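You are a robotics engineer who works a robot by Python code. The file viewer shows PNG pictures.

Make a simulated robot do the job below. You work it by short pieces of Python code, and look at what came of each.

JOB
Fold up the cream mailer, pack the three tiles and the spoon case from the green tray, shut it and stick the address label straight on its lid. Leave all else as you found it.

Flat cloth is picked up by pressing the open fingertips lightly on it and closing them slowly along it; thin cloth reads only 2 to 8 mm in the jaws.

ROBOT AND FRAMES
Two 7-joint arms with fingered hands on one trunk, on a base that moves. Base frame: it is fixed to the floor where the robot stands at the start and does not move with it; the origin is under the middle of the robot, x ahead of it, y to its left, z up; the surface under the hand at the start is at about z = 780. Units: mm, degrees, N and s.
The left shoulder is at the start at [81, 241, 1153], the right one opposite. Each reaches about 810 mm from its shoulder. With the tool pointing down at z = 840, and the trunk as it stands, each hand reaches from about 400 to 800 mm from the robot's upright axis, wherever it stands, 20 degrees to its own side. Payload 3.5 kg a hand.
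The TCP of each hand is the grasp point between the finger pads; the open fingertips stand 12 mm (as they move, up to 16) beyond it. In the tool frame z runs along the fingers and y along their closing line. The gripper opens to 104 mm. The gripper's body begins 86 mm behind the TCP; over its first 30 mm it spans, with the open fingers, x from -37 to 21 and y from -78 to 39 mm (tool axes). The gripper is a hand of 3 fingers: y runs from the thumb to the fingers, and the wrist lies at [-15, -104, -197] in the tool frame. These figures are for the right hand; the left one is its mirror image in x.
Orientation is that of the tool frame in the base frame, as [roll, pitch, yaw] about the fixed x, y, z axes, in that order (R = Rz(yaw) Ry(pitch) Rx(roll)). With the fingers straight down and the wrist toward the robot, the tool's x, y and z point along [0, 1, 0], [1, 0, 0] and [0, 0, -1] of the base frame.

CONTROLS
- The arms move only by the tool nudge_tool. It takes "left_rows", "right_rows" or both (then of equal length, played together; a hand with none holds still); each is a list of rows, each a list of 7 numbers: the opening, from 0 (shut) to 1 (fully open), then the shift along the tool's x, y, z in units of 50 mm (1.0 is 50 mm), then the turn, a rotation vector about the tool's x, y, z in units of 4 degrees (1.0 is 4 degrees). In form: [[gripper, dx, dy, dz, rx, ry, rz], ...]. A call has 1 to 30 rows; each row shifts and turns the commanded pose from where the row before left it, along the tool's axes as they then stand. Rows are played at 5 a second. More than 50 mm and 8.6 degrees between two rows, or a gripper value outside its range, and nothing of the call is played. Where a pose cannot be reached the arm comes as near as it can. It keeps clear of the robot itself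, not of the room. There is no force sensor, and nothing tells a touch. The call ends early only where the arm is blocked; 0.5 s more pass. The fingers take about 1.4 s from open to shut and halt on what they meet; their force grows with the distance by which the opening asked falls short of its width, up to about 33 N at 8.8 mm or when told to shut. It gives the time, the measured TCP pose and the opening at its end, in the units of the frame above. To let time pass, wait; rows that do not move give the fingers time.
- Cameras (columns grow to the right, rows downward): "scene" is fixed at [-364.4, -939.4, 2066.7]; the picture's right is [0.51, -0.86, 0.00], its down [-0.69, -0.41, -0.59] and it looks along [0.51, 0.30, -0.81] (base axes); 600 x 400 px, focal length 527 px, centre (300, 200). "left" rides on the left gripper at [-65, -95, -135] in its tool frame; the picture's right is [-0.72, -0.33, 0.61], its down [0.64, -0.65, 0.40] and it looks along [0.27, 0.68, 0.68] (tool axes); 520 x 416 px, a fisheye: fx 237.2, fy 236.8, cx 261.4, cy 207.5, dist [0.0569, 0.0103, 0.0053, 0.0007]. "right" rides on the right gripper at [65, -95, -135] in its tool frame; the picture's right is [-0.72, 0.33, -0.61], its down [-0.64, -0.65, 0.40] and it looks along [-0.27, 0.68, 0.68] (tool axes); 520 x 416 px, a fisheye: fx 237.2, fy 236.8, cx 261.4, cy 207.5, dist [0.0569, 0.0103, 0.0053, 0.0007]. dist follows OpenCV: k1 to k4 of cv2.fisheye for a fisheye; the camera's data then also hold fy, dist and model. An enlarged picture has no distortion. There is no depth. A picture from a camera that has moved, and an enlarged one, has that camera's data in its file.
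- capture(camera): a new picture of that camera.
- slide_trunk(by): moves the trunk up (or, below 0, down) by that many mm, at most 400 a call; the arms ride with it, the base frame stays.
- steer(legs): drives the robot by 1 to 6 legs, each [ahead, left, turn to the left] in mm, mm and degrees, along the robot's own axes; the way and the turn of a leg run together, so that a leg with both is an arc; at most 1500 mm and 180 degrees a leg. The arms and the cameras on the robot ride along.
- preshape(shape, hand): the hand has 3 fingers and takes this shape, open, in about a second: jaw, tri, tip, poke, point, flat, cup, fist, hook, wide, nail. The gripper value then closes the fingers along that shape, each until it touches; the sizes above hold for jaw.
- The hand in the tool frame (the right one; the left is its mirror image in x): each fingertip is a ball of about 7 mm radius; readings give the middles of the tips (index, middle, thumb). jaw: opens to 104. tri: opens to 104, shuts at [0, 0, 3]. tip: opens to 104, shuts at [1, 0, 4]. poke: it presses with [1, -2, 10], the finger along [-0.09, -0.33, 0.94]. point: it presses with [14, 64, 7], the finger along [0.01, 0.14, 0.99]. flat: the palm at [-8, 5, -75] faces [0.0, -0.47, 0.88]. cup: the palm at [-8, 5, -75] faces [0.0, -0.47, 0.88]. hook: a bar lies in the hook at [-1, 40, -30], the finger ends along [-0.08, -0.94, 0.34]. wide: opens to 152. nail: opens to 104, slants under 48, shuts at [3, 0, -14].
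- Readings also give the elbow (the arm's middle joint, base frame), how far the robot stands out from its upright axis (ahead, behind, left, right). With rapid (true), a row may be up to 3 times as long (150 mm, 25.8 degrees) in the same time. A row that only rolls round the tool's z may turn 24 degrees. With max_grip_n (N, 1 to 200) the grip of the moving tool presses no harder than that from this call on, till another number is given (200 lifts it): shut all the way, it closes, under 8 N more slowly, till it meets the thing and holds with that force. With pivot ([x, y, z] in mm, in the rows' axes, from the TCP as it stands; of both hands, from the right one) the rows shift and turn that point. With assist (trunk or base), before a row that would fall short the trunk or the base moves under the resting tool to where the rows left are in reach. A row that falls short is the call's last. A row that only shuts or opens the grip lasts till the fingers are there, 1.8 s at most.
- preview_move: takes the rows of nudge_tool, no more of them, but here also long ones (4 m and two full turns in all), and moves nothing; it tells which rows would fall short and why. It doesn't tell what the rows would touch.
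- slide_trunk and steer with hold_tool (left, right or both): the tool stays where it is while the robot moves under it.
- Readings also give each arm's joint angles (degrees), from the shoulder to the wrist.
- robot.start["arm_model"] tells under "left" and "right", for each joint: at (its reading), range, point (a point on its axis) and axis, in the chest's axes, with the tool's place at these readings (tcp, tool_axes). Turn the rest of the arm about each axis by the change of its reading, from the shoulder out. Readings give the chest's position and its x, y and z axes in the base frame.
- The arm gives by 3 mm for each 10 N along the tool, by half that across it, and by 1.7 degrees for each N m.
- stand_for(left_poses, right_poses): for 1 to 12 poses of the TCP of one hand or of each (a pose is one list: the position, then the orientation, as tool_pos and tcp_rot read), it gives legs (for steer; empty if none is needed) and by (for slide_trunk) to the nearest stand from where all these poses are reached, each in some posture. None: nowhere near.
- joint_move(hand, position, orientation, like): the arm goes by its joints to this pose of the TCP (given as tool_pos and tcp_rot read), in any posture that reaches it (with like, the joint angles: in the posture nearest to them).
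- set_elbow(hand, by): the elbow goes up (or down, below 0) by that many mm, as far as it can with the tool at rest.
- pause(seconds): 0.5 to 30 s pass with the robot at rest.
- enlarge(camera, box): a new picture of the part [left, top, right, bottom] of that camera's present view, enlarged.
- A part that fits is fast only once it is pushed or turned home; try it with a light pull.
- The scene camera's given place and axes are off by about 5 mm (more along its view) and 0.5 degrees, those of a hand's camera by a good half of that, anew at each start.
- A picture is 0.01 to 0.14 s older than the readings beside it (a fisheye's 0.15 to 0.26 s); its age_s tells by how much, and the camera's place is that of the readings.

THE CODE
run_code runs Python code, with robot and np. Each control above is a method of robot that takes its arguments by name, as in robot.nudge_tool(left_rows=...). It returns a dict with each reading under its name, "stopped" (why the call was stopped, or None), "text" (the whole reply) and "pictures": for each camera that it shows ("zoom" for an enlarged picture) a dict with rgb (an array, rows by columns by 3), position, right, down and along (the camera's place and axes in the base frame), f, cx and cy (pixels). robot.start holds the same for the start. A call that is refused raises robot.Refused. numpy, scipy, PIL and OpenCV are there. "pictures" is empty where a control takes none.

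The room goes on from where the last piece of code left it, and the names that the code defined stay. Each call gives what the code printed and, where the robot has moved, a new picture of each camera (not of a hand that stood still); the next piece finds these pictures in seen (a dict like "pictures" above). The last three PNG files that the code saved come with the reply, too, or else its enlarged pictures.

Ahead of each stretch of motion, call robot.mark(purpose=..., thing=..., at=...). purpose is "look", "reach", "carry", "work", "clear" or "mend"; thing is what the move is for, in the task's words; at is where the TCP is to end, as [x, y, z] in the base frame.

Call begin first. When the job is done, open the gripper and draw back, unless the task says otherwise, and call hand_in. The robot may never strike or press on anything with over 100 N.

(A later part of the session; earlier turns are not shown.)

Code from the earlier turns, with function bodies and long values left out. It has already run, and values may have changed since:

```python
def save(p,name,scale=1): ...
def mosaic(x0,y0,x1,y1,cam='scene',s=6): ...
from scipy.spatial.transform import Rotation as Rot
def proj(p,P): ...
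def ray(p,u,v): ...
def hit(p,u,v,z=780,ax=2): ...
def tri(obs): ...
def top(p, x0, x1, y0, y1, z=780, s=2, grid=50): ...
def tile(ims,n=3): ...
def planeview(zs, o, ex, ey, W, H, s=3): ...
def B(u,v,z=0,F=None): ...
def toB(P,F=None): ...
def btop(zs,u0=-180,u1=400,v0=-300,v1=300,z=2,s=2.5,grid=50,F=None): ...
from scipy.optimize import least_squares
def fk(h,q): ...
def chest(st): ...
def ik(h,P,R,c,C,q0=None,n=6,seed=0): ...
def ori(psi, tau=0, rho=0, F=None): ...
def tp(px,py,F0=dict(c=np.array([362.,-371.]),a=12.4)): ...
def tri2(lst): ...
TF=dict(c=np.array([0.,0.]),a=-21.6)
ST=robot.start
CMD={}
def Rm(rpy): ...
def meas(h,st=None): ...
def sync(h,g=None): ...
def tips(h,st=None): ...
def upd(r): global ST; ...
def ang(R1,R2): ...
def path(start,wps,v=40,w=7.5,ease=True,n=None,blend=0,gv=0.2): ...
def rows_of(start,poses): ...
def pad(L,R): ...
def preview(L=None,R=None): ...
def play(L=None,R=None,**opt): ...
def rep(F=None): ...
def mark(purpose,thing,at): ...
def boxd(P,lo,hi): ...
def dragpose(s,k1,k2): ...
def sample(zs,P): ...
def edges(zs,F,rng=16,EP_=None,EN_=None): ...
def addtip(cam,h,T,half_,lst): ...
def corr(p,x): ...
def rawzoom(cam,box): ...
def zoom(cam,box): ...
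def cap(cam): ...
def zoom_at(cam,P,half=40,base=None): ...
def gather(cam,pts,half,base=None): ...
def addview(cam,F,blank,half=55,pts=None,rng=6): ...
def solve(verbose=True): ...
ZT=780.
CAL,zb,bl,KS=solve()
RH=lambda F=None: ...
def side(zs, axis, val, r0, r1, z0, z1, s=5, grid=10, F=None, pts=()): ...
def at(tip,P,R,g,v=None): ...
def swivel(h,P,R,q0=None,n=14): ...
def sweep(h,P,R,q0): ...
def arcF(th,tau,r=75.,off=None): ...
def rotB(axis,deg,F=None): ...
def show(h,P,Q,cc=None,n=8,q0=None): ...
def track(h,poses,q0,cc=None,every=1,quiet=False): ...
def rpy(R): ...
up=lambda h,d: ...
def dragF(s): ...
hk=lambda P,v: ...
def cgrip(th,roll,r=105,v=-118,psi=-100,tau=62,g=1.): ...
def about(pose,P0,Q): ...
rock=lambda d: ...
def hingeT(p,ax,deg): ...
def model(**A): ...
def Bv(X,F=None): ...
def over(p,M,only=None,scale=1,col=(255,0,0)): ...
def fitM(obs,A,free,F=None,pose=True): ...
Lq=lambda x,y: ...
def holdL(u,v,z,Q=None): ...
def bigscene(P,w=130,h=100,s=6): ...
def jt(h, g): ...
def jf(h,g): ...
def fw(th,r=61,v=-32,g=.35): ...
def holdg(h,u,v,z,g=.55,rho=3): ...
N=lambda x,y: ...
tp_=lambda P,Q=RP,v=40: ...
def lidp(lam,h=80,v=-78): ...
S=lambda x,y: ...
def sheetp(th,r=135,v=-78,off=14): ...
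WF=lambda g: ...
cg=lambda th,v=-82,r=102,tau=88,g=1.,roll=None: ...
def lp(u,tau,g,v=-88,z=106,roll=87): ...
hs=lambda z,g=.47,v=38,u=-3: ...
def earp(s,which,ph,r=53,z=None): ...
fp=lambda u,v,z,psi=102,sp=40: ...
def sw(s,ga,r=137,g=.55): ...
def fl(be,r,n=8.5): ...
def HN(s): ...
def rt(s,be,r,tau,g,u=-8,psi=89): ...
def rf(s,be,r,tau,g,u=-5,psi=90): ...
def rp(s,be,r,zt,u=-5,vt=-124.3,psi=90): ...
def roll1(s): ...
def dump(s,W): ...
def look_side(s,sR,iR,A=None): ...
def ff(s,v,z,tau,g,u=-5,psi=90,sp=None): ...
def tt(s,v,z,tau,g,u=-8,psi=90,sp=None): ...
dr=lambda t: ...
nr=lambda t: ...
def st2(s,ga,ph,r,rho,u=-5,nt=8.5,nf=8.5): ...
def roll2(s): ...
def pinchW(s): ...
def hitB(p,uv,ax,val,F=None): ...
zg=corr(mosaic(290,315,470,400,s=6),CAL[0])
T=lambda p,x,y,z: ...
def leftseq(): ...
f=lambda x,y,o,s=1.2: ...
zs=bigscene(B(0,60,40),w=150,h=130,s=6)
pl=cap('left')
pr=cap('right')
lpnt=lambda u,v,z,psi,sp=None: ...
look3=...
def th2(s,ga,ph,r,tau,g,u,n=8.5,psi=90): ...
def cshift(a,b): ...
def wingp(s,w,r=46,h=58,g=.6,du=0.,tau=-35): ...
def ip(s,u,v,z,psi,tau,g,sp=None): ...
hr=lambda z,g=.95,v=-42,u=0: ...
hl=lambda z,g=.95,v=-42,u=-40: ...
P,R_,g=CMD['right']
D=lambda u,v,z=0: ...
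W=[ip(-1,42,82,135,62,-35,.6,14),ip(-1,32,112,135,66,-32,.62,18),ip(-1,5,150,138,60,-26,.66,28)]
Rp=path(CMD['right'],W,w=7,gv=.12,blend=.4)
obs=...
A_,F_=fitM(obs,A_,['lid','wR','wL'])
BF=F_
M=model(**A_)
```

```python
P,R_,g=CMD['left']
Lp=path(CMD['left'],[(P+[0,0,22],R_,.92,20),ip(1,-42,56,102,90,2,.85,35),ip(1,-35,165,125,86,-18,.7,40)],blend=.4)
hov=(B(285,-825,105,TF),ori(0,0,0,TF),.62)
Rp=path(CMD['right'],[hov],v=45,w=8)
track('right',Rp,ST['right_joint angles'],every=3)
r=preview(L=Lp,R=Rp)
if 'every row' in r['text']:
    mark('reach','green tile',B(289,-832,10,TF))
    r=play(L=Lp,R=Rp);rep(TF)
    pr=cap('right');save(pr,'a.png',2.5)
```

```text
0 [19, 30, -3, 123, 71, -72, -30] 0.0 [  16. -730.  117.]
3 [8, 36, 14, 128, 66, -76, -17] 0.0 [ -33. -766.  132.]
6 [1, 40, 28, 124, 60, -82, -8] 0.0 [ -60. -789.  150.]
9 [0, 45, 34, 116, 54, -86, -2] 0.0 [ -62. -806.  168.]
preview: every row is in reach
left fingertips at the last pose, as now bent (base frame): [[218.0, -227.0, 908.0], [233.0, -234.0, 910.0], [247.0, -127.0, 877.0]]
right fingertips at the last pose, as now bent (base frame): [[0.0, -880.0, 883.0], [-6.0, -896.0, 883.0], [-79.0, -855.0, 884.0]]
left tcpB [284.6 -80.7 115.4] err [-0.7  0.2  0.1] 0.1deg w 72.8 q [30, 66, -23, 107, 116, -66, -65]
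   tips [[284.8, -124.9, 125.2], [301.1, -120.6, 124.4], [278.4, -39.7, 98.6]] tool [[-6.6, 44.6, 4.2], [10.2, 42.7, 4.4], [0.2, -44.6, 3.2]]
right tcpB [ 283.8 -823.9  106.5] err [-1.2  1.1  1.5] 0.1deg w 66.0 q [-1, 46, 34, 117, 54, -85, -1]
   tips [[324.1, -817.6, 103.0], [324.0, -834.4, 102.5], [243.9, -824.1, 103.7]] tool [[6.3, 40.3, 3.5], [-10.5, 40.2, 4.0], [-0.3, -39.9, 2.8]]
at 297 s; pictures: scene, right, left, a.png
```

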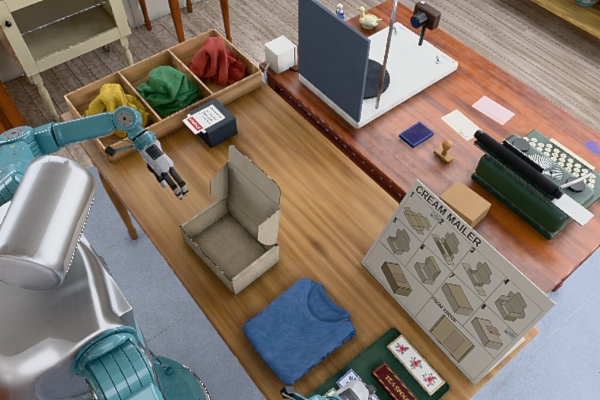

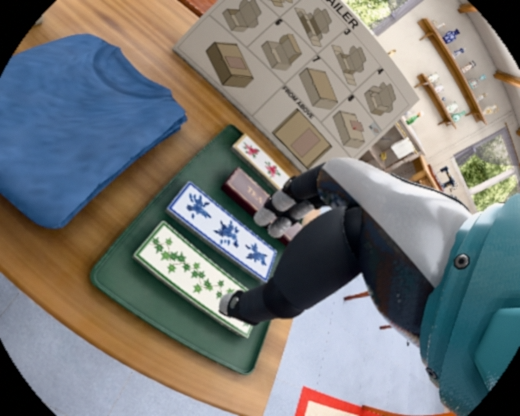

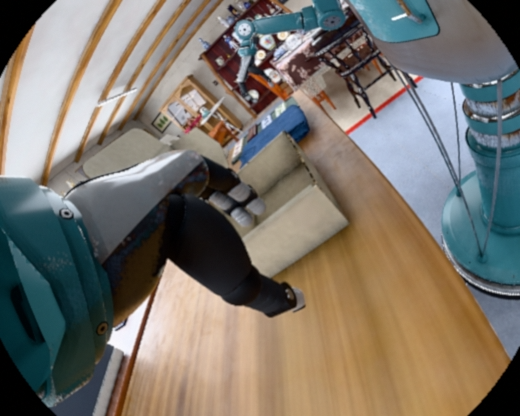

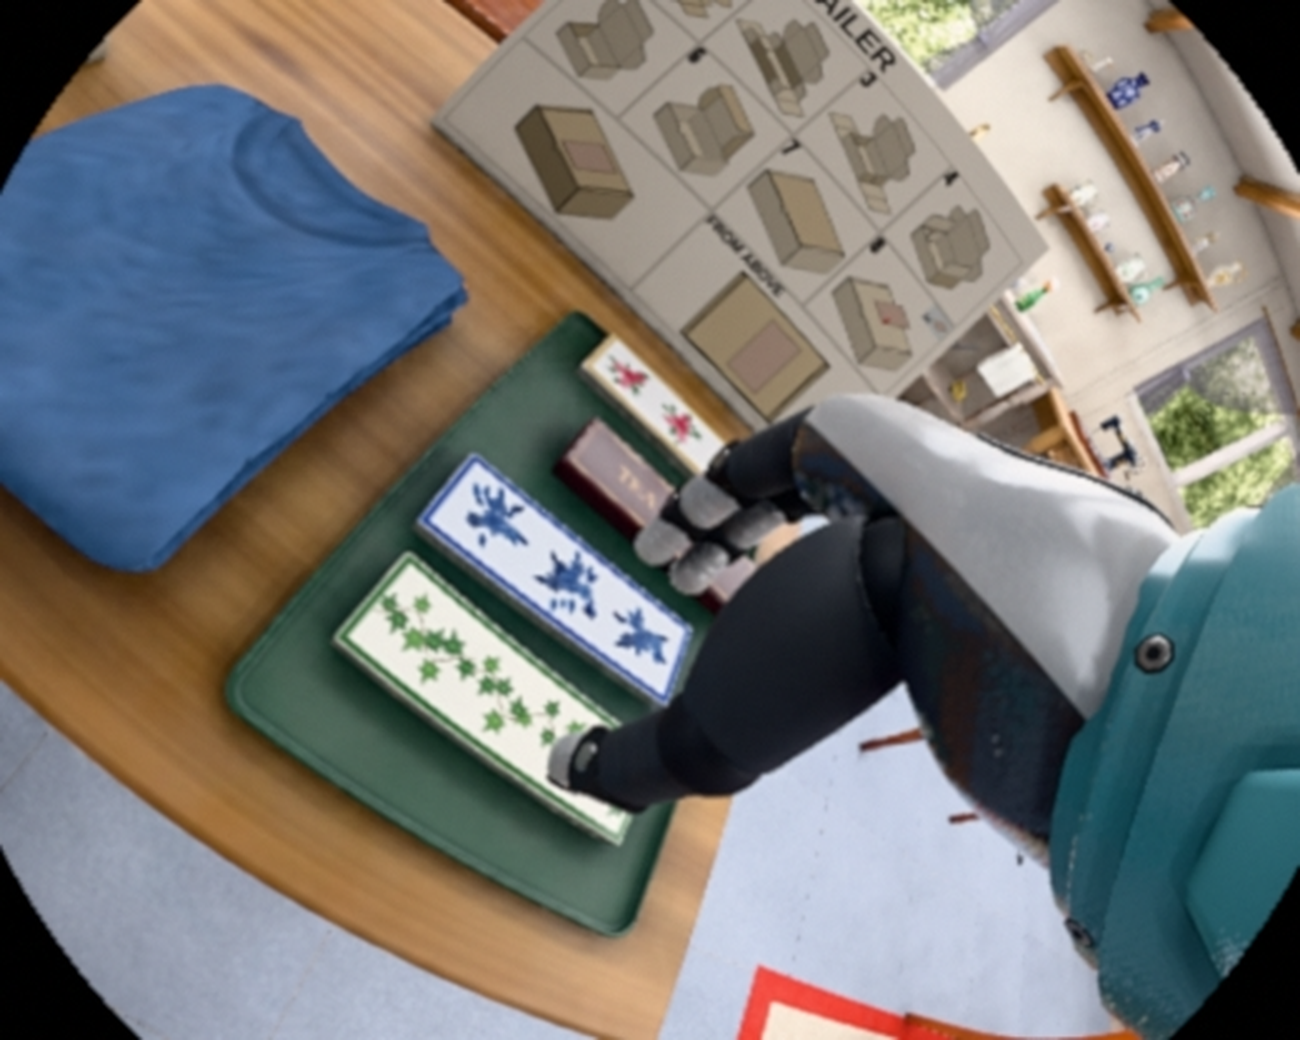

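```python
g1=zoom_at('right',B(295,-765,10,TF),42,pr);g2=zoom_at('right',B(310,-900,10,TF),42,pr);g3=zoom_at('right',B(440,-785,15,TF),42,pr);g4=zoom_at('right',B(510,-770,10,TF),22,pr)
save(tile([g1,g2,g3,g4],2),'a.png',1.7)
zg2=corr(mosaic(290,315,470,400,s=6),CAL[0])
```

```text
at 297 s; pictures: a.png
```

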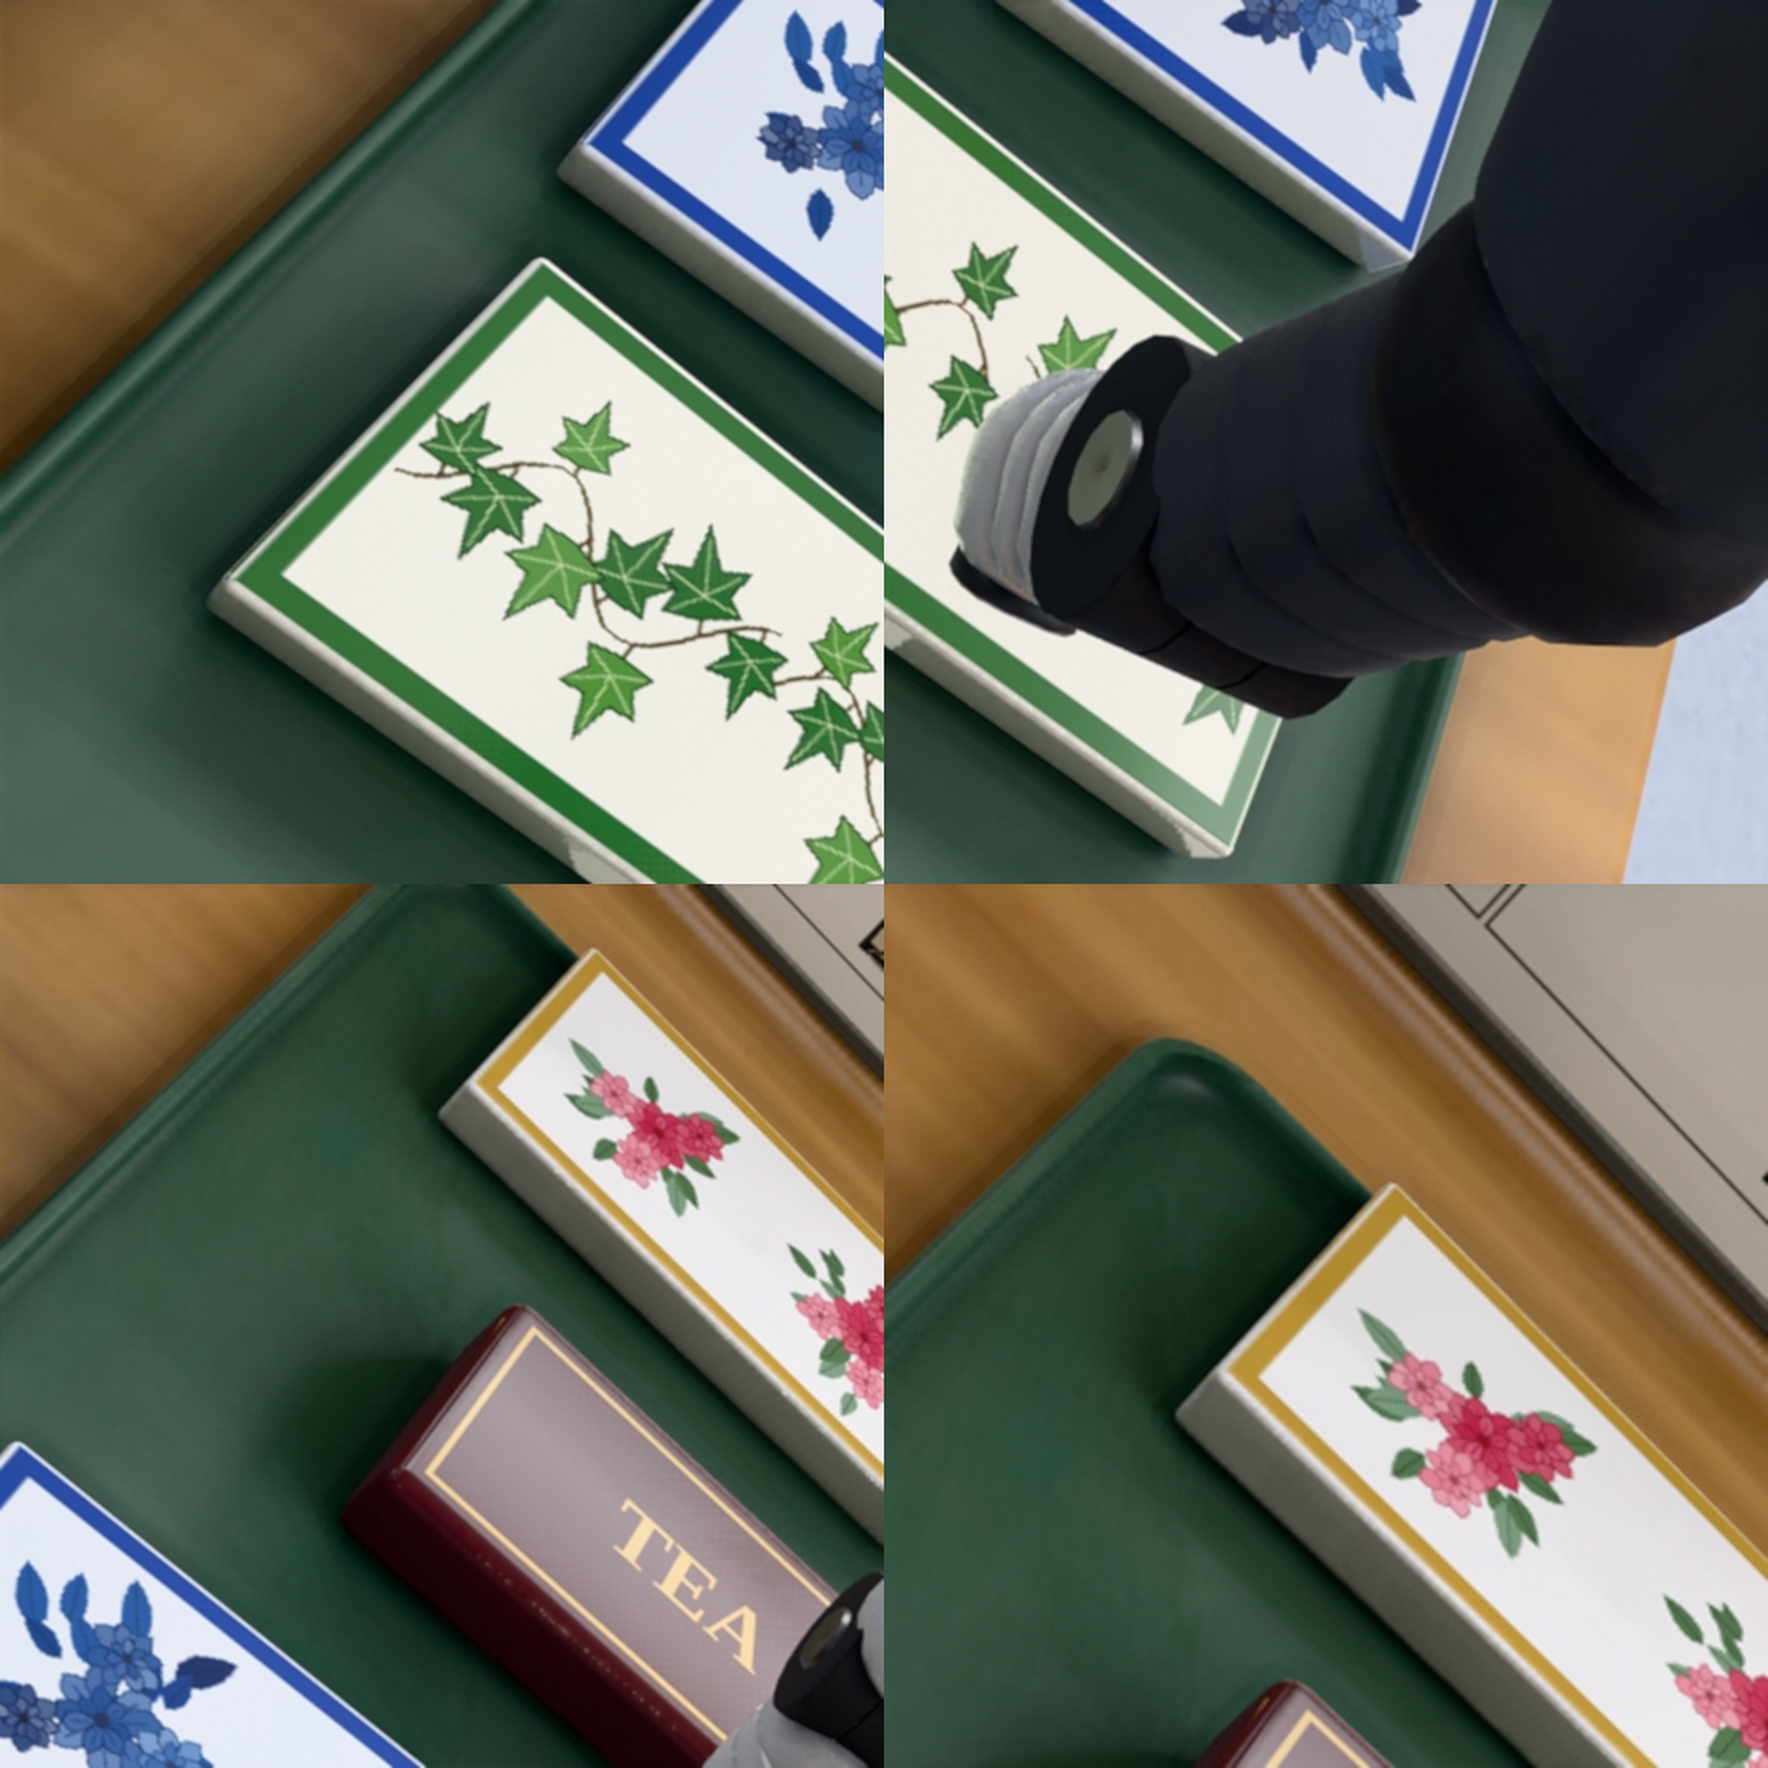

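```python
S=1.7
def q_(x,y): return ((x%884)/S,(y%884)/S)
def TT(o): X,e=tri(o);return toB(X,TF).round(1),e
print('green far-left',TT([(g1,*q_(541,258)),(zg,389/1.5,656/1.5)]))
print('blue near-left',TT([(g1,*q_(580,143)),(zg,420/1.5,605/1.5)]),'far-left',TT([(g3,*q_(17,1442)),(zg,554/1.5,488/1.5)]))
print('rose near-left',TT([(g4,*q_(1222,1371)),(zg,877/1.5,280/1.5)]),'far-left',TT([(g4,*q_(1393,1184)),(zg,1005/1.5,178/1.5)]))
print('case gold near',TT([(g3,*q_(427,1472)),(zg,755/1.5,517/1.5)]),'far',TT([(g3,*q_(534,1327)),(zg,850/1.5,438/1.5)]))
print('tray corner',TT([(g4,*q_(1165,1040)),(zg,925/1.5,113/1.5)]))
H=lambda p,x,y,z:toB(hit(p,*q_(x,y),ZT+z),TF).round(1)
for z in (14,17):
    print(z,'green',H(g1,226,580,z),H(g1,541,258,z),H(g2,1230,855,z),H(g2,884,55,z),'blue',H(g1,580,143,z),H(g3,17,1442,z),H(g2,1412,262,z),H(g2,1495,0,z))
def thick(p,top,bot,z):
    Pt=hit(p,*q_(*top),ZT+z);zz=np.linspace(0,40,401);e=[np.linalg.norm(proj(p,Pt-[0,0,t])-q_(*bot)) for t in zz];return zz[np.argmin(e)],min(e)
print('thick green',thick(g1,(226,580),(207,603),14),'blue',thick(g1,(580,143),(557,173),14),'rose',thick(g4,(1222,1371),(1176,1415),14),'case',thick(g3,(402,1466),(342,1520),26))
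```

```text
green far-left (array([ 312.1, -758.3,   14.5]), [0.6, 0.6])
blue near-left (array([ 327.4, -752.9,   14.2]), [0.9, 0.9]) far-left (array([ 376.3, -751.5,   14. ]), [0.7, 0.7])
rose near-left (array([ 485.6, -763.7,   14.1]), [0.5, 0.5]) far-left (array([ 534.8, -764.4,   13.5]), [0.5, 0.5])
case gold near (array([ 412.3, -791.9,   19.4]), [0.7, 0.7]) far (array([ 447. , -792.1,   20.3]), [0.8, 0.8])
tray corner (array([ 533.5, -734.6,    6.1]), [0.8, 0.8])
14 green [ 263.9 -756.    14. ] [ 312.8 -757.8   14. ] [ 258.5 -905.5   14. ] [ 310.4 -823.6   14. ] blue [ 328.  -752.1   14. ] [ 376.7 -750.9   14. ] [ 332.1 -901.9   14. ] [ 375.5 -900.2   14. ]
17 green [ 263. -756.   17.] [ 311.2 -757.8   17. ] [ 257.7 -903.6   17. ] [ 308.8 -822.8   17. ] blue [ 326.3 -752.2   17. ] [ 374.3 -750.9   17. ] [ 330.3 -900.    17. ] [ 373.1 -898.3   17. ]
thick green (np.float64(9.3), np.float64(0.3700068425864385)) blue (np.float64(9.1), np.float64(1.0297913315640606)) rose (np.float64(8.8), np.float64(2.3373049867888587)) case (np.float64(15.200000000000001), np.float64(0.3821592775219142))
at 297 s; pictures: none, as the robot has not moved
```

```python
TP=np.array([-1.,0,3.5])
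def gp(a,b,z,psi,g,off=0.,sp=None,tau=0): return at(TP+[0,-off,0],B(a,b,z,TF),ori(psi,tau,0,TF),g,sp)
G=(285.7,-831.6,-2.1)
W=[gp(G[0],G[1],45,G[2],.57,-2,35),gp(G[0],G[1],22,G[2],.57,-2,15)]
mark('reach','green tile',gp(G[0],G[1],11,G[2],.57)[0])
r=play(R=path(CMD['right'],W,blend=.3));rep(TF)
g1=zoom_at('right',B(300,-830,12,TF),60);save(g1,'a.png',2)
```

```text
left tcpB [284.6 -80.7 115.2] err [-0.7  0.2 -0.1] 0.1deg w 72.8 q [30, 66, -23, 107, 116, -66, -65]
   tips [[284.8, -124.9, 125.0], [301.1, -120.6, 124.2], [278.4, -39.7, 98.4]] tool [[-6.6, 44.6, 4.2], [10.2, 42.7, 4.4], [0.2, -44.6, 3.2]]
right tcpB [ 282.  -830.9   27.6] err [-1.8 -0.3  2.1] 0.0deg w 59.1 q [-5, 38, 30, 111, 48, -74, -6]
   tips [[318.6, -825.9, 23.0], [318.8, -843.2, 23.4], [244.9, -829.3, 25.4]] tool [[6.3, 36.4, 4.6], [-11.0, 37.3, 4.2], [0.2, -37.1, 2.2]]
at 298 s; pictures: scene, right, a.png
```

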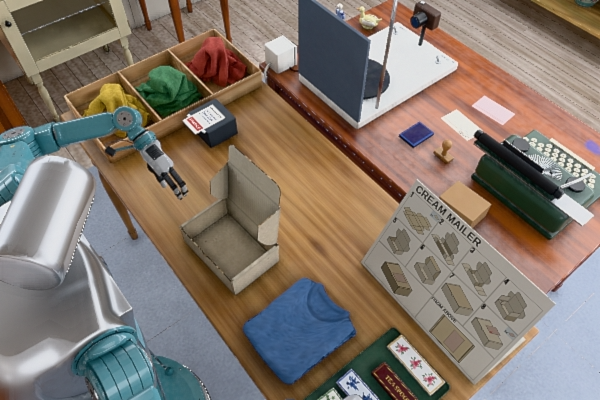

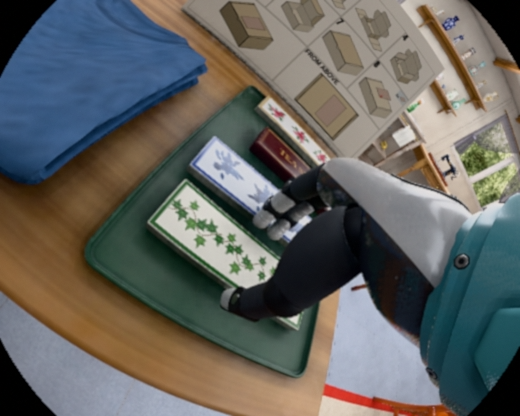

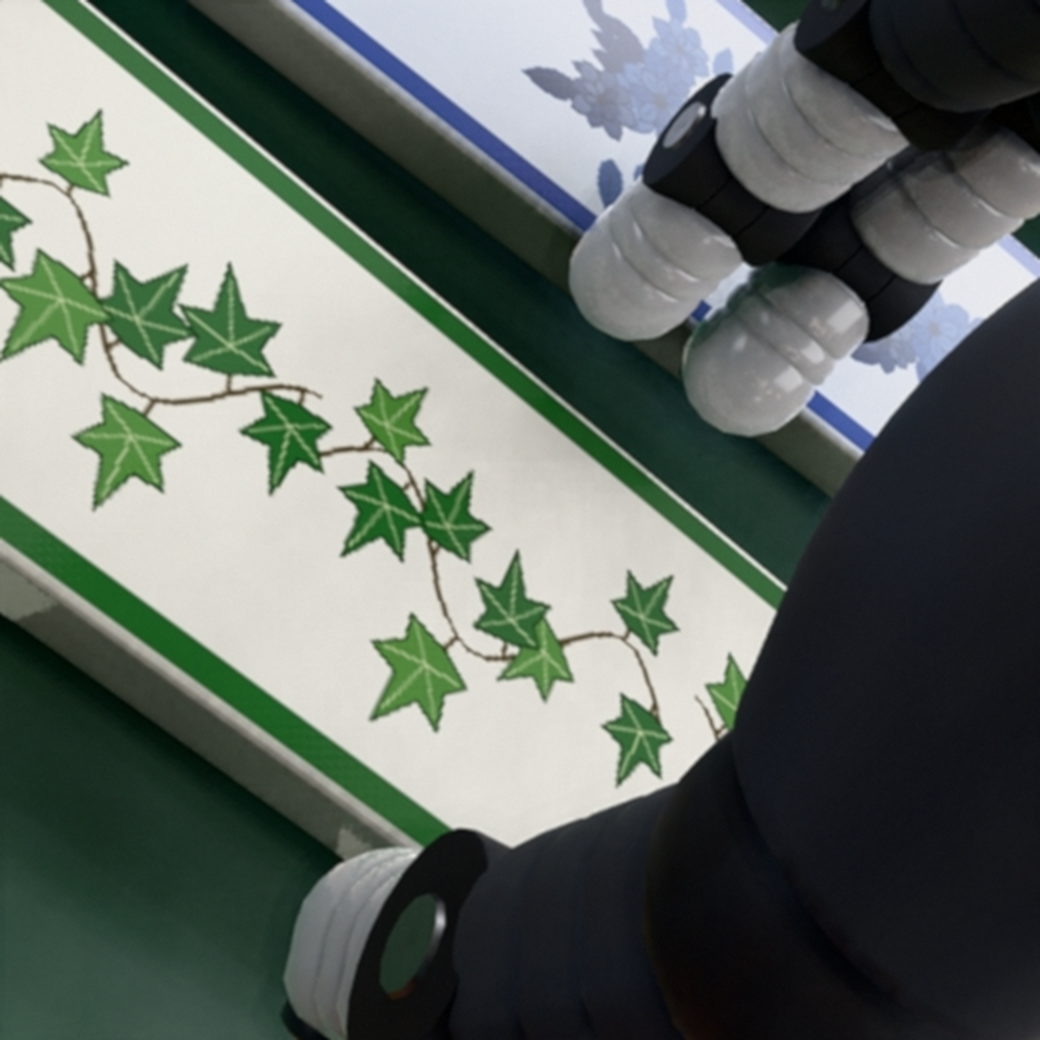

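```python
a=gp(G[0],G[1],8.6,G[2],.57,-0.8,6,tau=-1.5)
r=play(R=path(CMD['right'],[a],ease=False)+[a[:3],(a[0],a[1],0.)],max_grip_n=16);rep(TF)
mark('carry','green tile',B(5,0,14))
r=play(R=path(CMD['right'],[(a[0]+[0,0,6],a[1],0.,6),(a[0]+[0,0,45],a[1],0.,20)],ease=False));rep(TF)
g1=zoom_at('right',B(285,-830,55,TF),85);save(g1,'a.png',2)
```

```text
left tcpB [284.5 -80.3 115.3] err [-0.8  0.6  0. ] 0.1deg w 72.8 q [30, 66, -23, 107, 116, -66, -65]
   tips [[284.8, -124.5, 125.1], [301.1, -120.2, 124.3], [278.4, -39.3, 98.5]] tool [[-6.6, 44.6, 4.2], [10.2, 42.7, 4.4], [0.2, -44.6, 3.2]]
right tcpB [ 282.8 -831.5   16.5] err [-2.1 -0.9  4.4] 0.4deg w 44.0 q [-6, 37, 30, 110, 47, -71, -8]
   tips [[308.0, -826.4, 12.7], [307.8, -843.4, 13.7], [247.6, -830.1, 13.1]] tool [[6.1, 24.9, 4.3], [-10.9, 25.4, 3.3], [0.0, -35.2, 2.7]]
left tcpB [285.  -80.7 115.4] err [-0.3  0.1  0.1] 0.1deg w 72.8 q [30, 66, -23, 107, 116, -66, -65]
   tips [[285.3, -125.0, 125.2], [301.6, -120.6, 124.4], [278.9, -39.8, 98.6]] tool [[-6.6, 44.6, 4.2], [10.2, 42.7, 4.4], [0.2, -44.6, 3.2]]
right tcpB [ 281.3 -830.5   57.4] err [-3.6  0.1  0.3] 0.2deg w 42.6 q [-4, 39, 33, 114, 49, -77, -5]
   tips [[306.5, -825.4, 53.8], [307.7, -842.6, 54.2], [247.4, -828.5, 53.3]] tool [[6.1, 24.9, 4.3], [-11.1, 26.8, 3.9], [0.6, -34.0, 3.2]]
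at 302 s; pictures: scene, right, a.png
```

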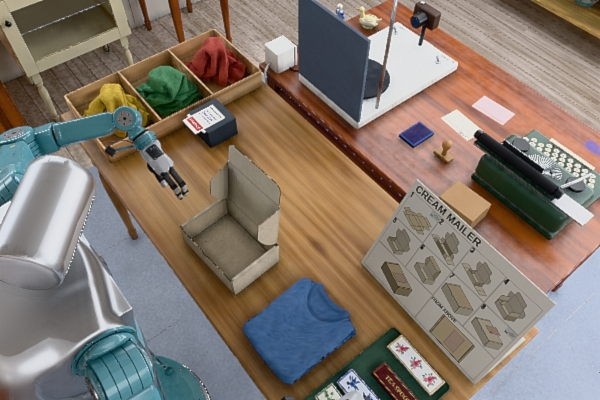

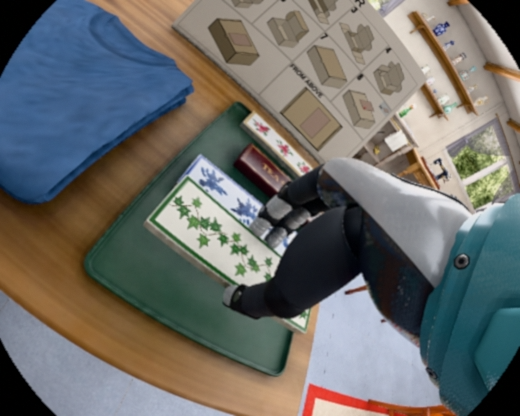

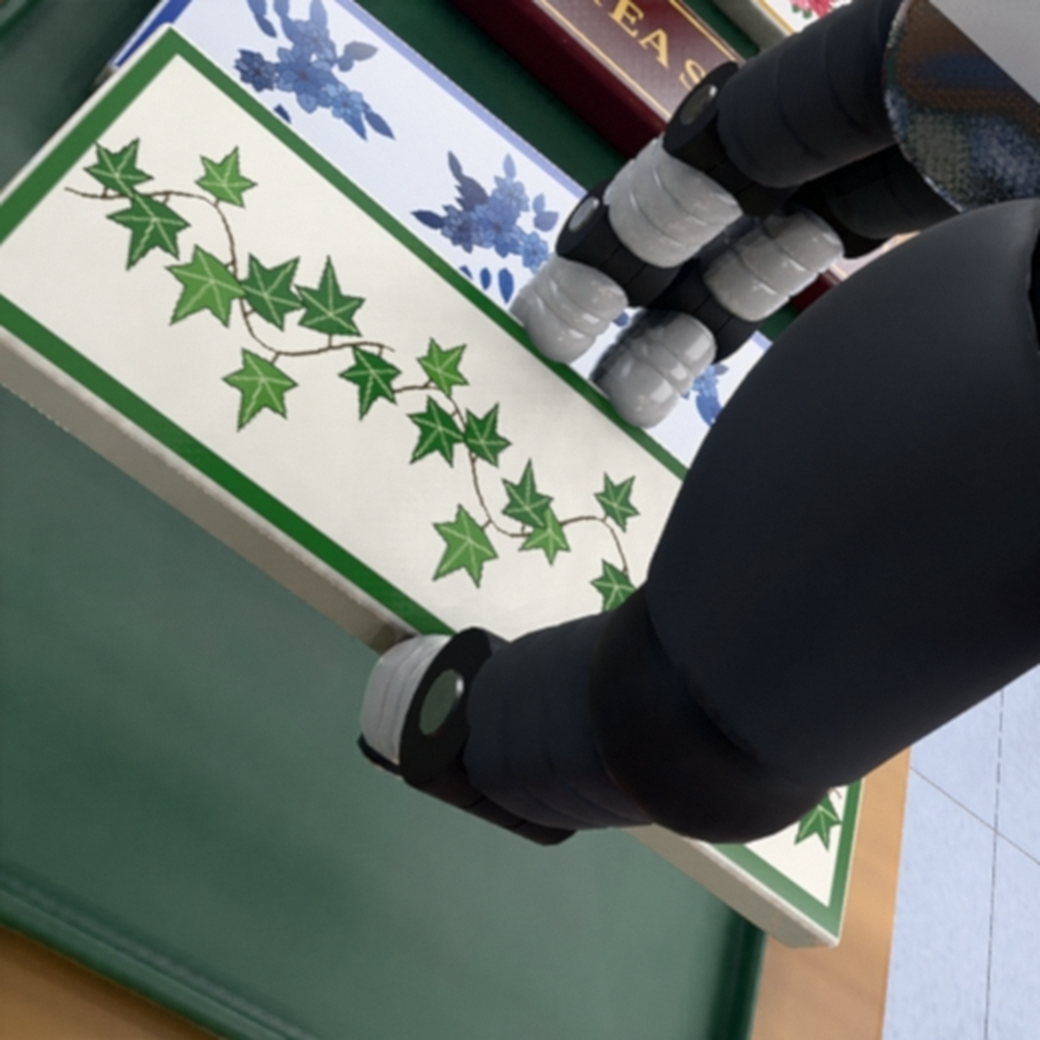

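```python
pr=cap('right')
def tileviews(pr):
    return zoom('right',[120,160,220,260]),zoom('right',[250,260,350,360])
t1,t2=tileviews(pr);save(tile([t1,t2],2),'a.png',1.7)
```

```text
at 302 s; pictures: a.png
```

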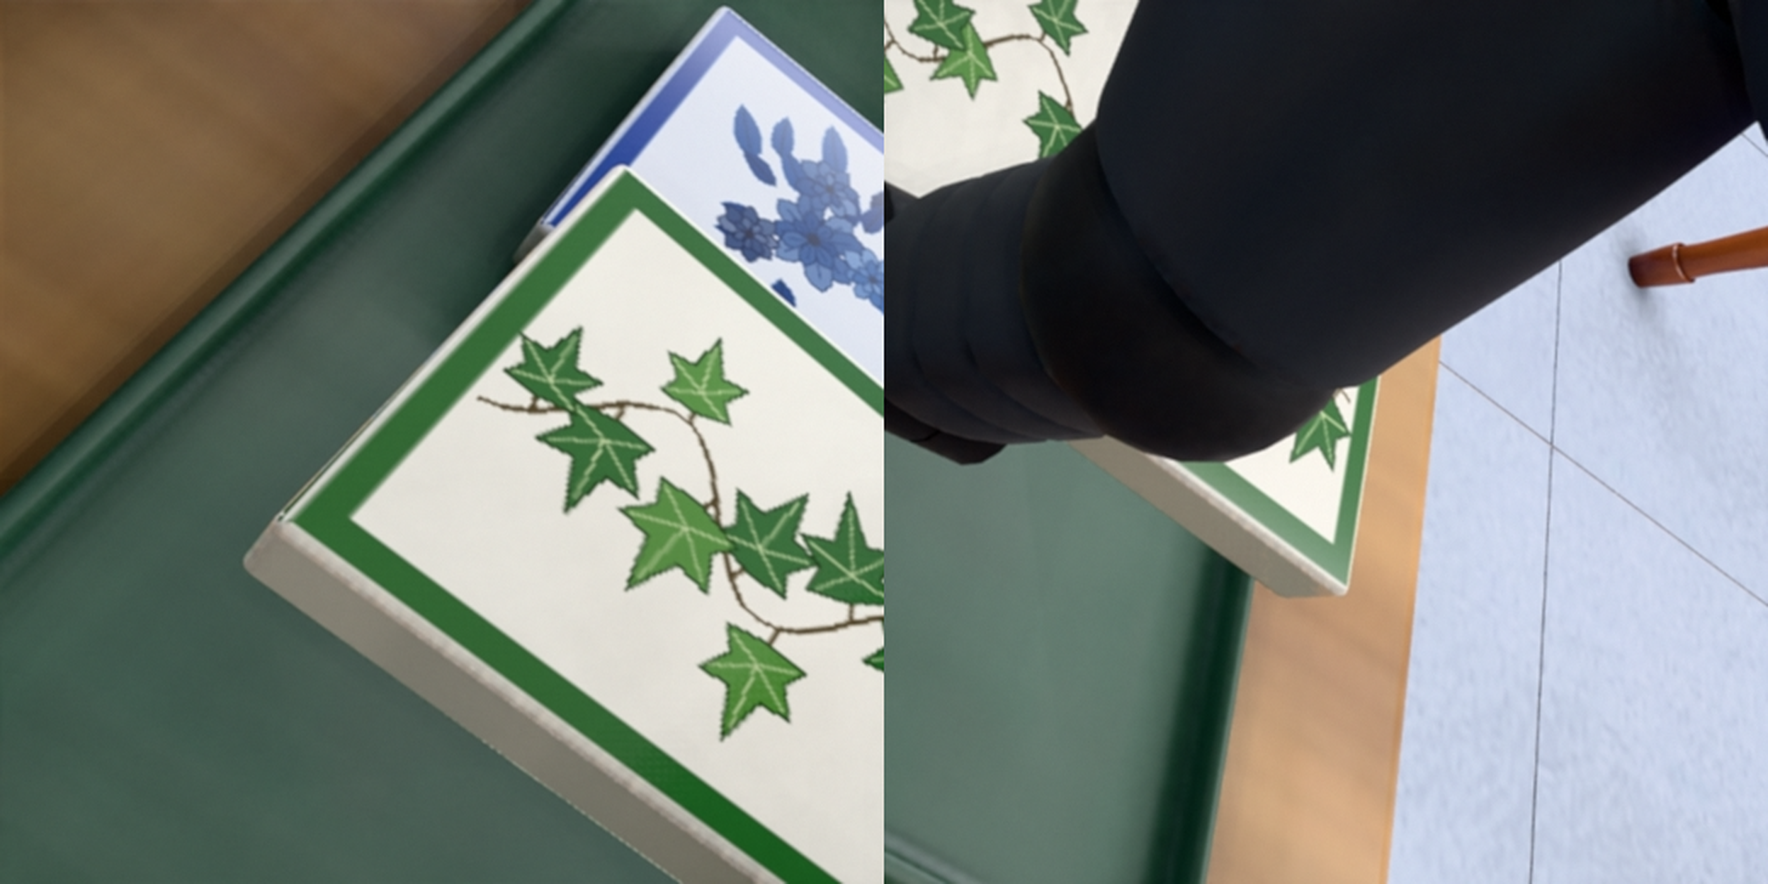

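```python
def inhand(obs,h='right'):
    P,Rr=meas(h)
    def fn(x):
        Q=Rot.from_rotvec(np.radians(x[3:])).as_matrix();res=[]
        for p,X,uv in obs:
            Wp=P+Rr@(x[:3]+Q@np.array(X,float));res+=list((proj(p,Wp)-uv)*((Wp-p['position'])@p['along'])/p['f'])
        return np.r_[res,x[3:]*.03]
    s=least_squares(fn,[0,-3,3,0,0,0]);print('top centre in tool',s.x[:3].round(1),'rot',s.x[3:].round(1),'res',np.abs(s.fun[:-3]).max().round(1));return s.x
x=inhand([(t1,(75,-24.5,0),q_(278,518)),(t1,(75,24.5,0),q_(622,165)),(t1,(75,-24.5,9.5),q_(242,566)),(t2,(-75,-24.5,0),q_(1346,595)),(t2,(-75,-24.5,9.5),q_(1283,598))])
print(H(t1,722,7,14),H(t1,541,222,14))
```

```text
top centre in tool [ 1.8 -1.3  2.4] rot [ 1.4  1.  -0.6] res 0.2
[ 377.2 -749.    14. ] [ 328.8 -750.5   14. ]
at 302 s; pictures: none, as the robot has not moved
```

```python
def bp(u,v,z,g=0.,sp=None,tau=-1.5,psi=0):
    o=(B(u,v,z),ori(psi,tau),g);return o+(sp,) if sp else o
def carry(zf,u=7,v=0,tau=-1.5):
    P,R_,g=CMD['right'];t=toB(P,TF)
    return [(B(t[0]*.8+57,t[1]+70,112,TF),ori(0,tau,0,TF),0.,38),bp(-38,-270,124,0,45,tau),bp(-34,-125,122,0,42,tau),bp(-14,v-25,112,0,32,tau),bp(u,v,84,0,26,tau),bp(u,v,zf+12,0,22,tau)]
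W=carry(14.5)
Rp=path(CMD['right'],W,blend=.6);Rp+=path(Rp[-1],[bp(7,0,14.5,0,4)],ease=False)
track('right',Rp,ST['right_joint angles'],every=3)
r=preview(R=Rp)
if 'every row' in r['text']:
    mark('carry','green tile',Rp[-1][0])
    r=play(R=Rp);rep(BF)
    look3((0,0,40))
```

```text
0 [-4, 40, 32, 117, 49, -79, -3] 0.0 [ -79. -788.  151.]
3 [4, 41, 21, 132, 44, -90, 13] 0.0 [ -45. -790.  151.]
6 [23, 33, -7, 137, 28, -103, 26] 0.0 [  35. -742.  130.]
9 [35, 17, -31, 135, 10, -112, 35] 0.0 [  93. -657.  117.]
12 [41, 3, -46, 123, -2, -113, 41] 0.0 [ 119. -577.  123.]
15 [43, -6, -52, 106, -6, -105, 46] 0.0 [ 126. -528.  133.]
18 [39, -5, -54, 99, -8, -95, 49] 0.0 [ 110. -534.  121.]
21 [38, -4, -55, 97, -9, -92, 50] 0.0 [ 104. -538.  117.]
22 [38, -4, -55, 97, -9, -92, 50] 0.0 [ 103. -538.  116.]
preview: every row is in reach
right fingertips at the last pose, as now bent (base frame): [[238.0, -391.0, 792.0], [234.0, -408.0, 792.0], [180.0, -380.0, 792.0]]
left tcpB [-32.1 207.7 115.3] err [-0.4  0.1  0. ] 0.1deg w 72.8 q [30, 66, -23, 107, 116, -66, -65]
   tips [[-35.7, 163.6, 125.1], [-19.0, 166.6, 124.3], [-34.8, 249.0, 98.5]] tool [[-6.6, 44.6, 4.2], [10.2, 42.7, 4.4], [0.2, -44.6, 3.2]]
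right tcpB [ 5.8 -0.4 16.6] err [-1.2 -0.4  2.1] 0.2deg w 41.5 q [52, 4, -71, 97, 6, -92, 68]
   tips [[30.8, 5.7, 12.9], [32.7, -11.5, 13.3], [-28.1, 0.3, 12.6]] tool [[6.1, 24.9, 4.3], [-11.1, 26.8, 3.9], [0.6, -34.0, 3.2]]
at 307 s; pictures: scene, right, a.png, b.png
```

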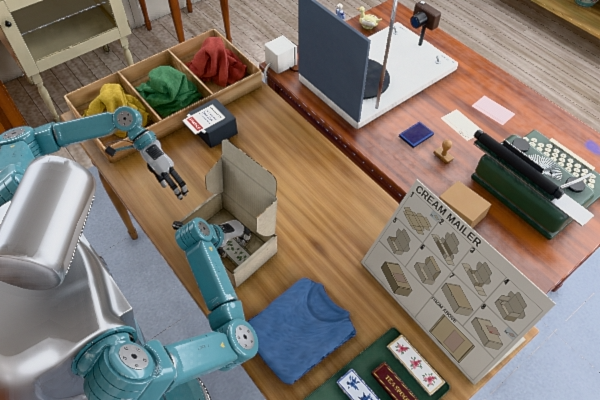

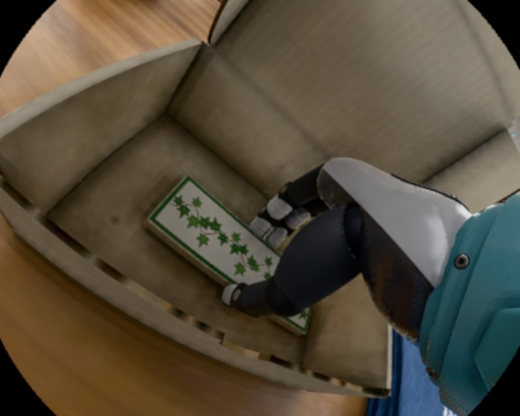

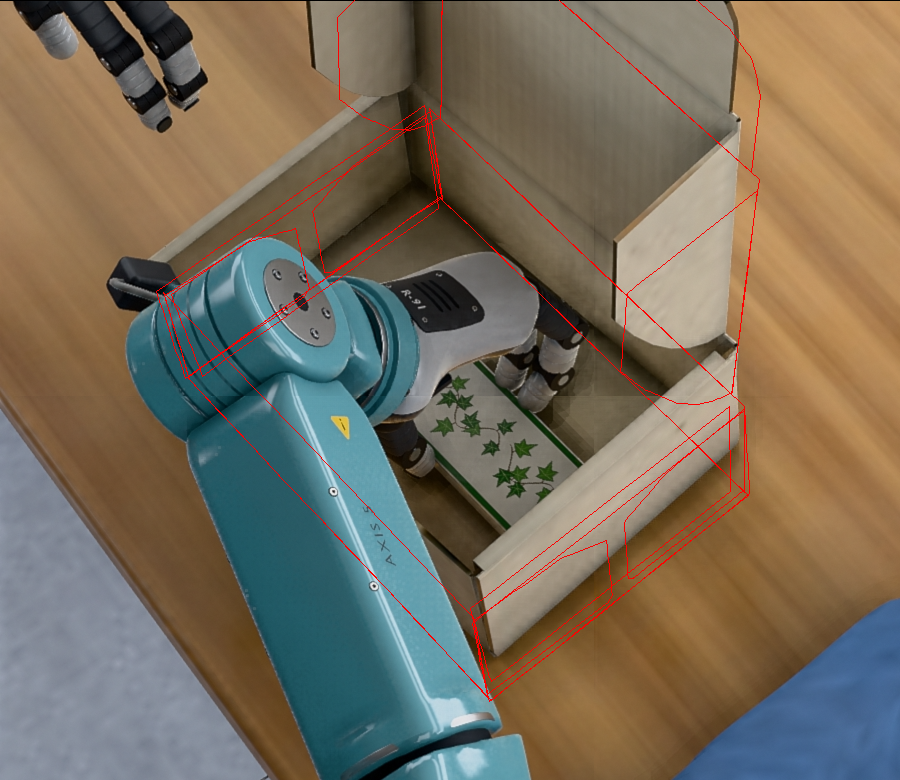

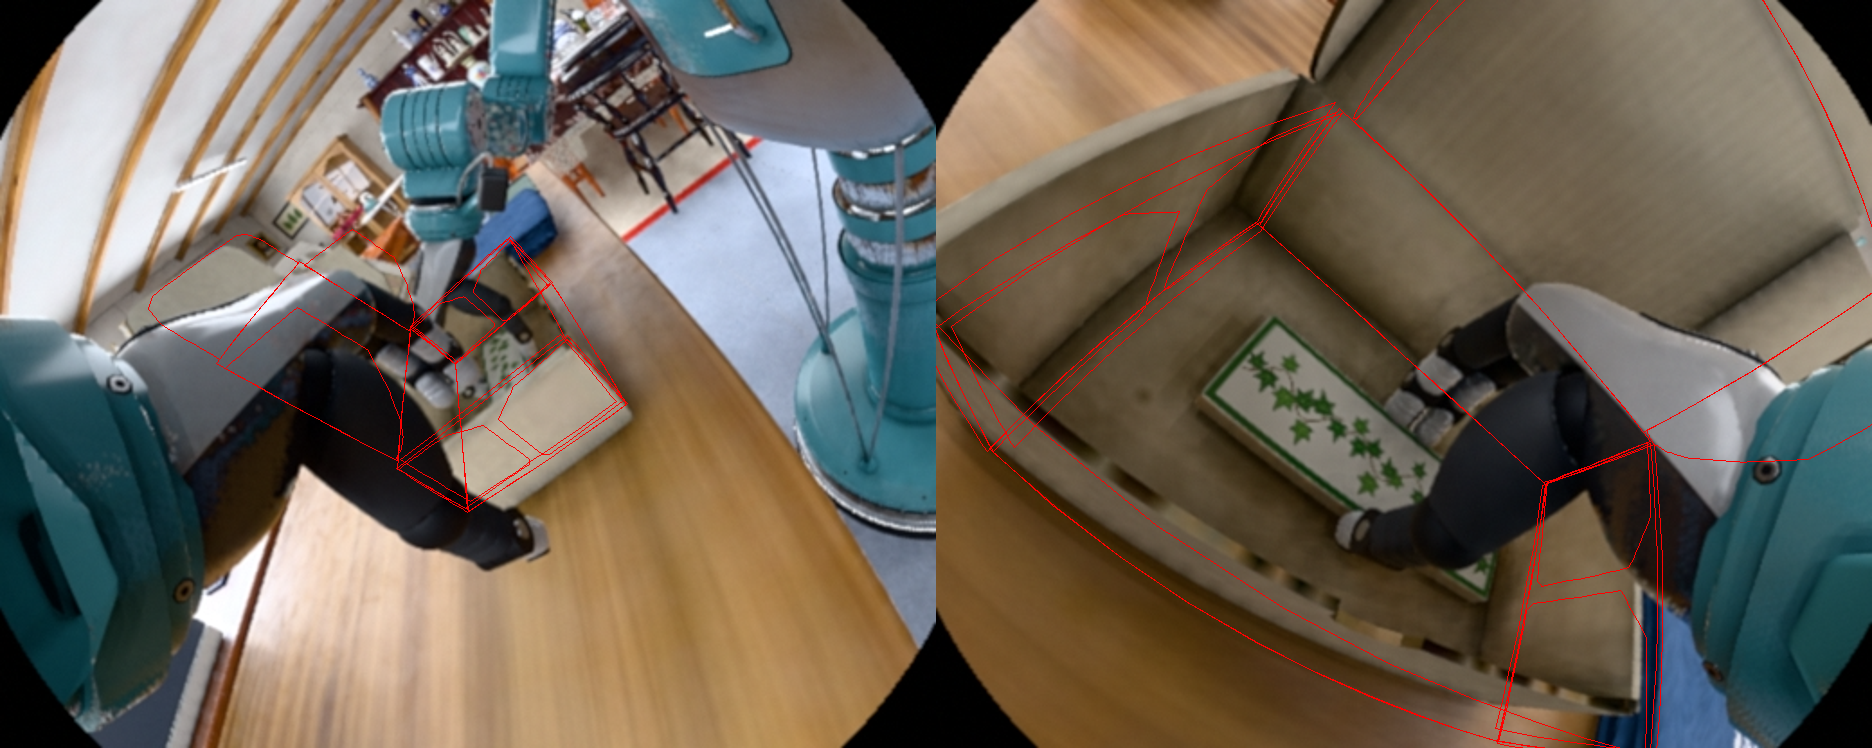

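```python
obs=[(zs,'wL',5,f(314,68,0,1)),(zs,'lid',1,f(737,117,0,1)),(zs,'wR',6,f(615,241,0,1)),(zs,'wR',5,f(615,316,0,1)),(zs,'sR',2,f(735,352,0,1)),(zs,'sR',3,f(738,444,0,1)),(zs,'sR',1,f(481,576,0,1)),(zs,'sR',0,f(494,656,0,1)),
(pl,'sL',0,f(632,416,0,1.8)),(pl,'sL',1,f(570,349,0,1.8)),(pr,'sL',2,f(1292,69,936,1.8)),(pr,'sR',1,f(1640,712,936,1.8))]
A_,F_=fitM(obs,A_,['lid','wR','wL'])
BF=F_;print(toB(np.r_[F_['c'],ZT],TF),F_['a']-TF['a']);rep(BF)
M=model(**A_);save(over(zs,M),'a.png');save(tile([over(pl,M,scale=1.8),over(pr,M,scale=1.8)],2),'b.png')
```

```text
pose [ 9.  20.4] 3.7 {'front': 91, 'back': 88, 'lid': -6.0, 'efR': 89, 'ebR': 89, 'sR': 90, 'iR': 180, 'efL': 90, 'ebL': 90, 'wL': 97.4, 'wR': 95.2, 'sL': 90, 'iL': 180} res [0.3 2.7 0.9 1.7 0.8 2.7 0.6 1.  1.4 1.  1.7 0.7]
[ 341.80388805 -263.89101382    0.        ] 8.551742750996478
left tcpB [-29.  189.5 115.3] err [-0.4  0.1  0. ] 0.1deg w 72.8 q [30, 66, -23, 107, 116, -66, -65]
   tips [[-35.3, 145.8, 125.1], [-18.6, 147.6, 124.3], [-29.0, 231.0, 98.5]] tool [[-6.6, 44.6, 4.2], [10.2, 42.7, 4.4], [0.2, -44.6, 3.2]]
right tcpB [ -4.5 -20.6  16.6] err [-1.2 -0.3  2.1] 0.2deg w 41.5 q [52, 4, -71, 97, 6, -92, 68]
   tips [[20.8, -16.2, 12.9], [21.6, -33.4, 13.3], [-38.3, -17.7, 12.6]] tool [[6.1, 24.9, 4.3], [-11.1, 26.8, 3.9], [0.6, -34.0, 3.2]]
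at 307 s; pictures: a.png, b.png
```

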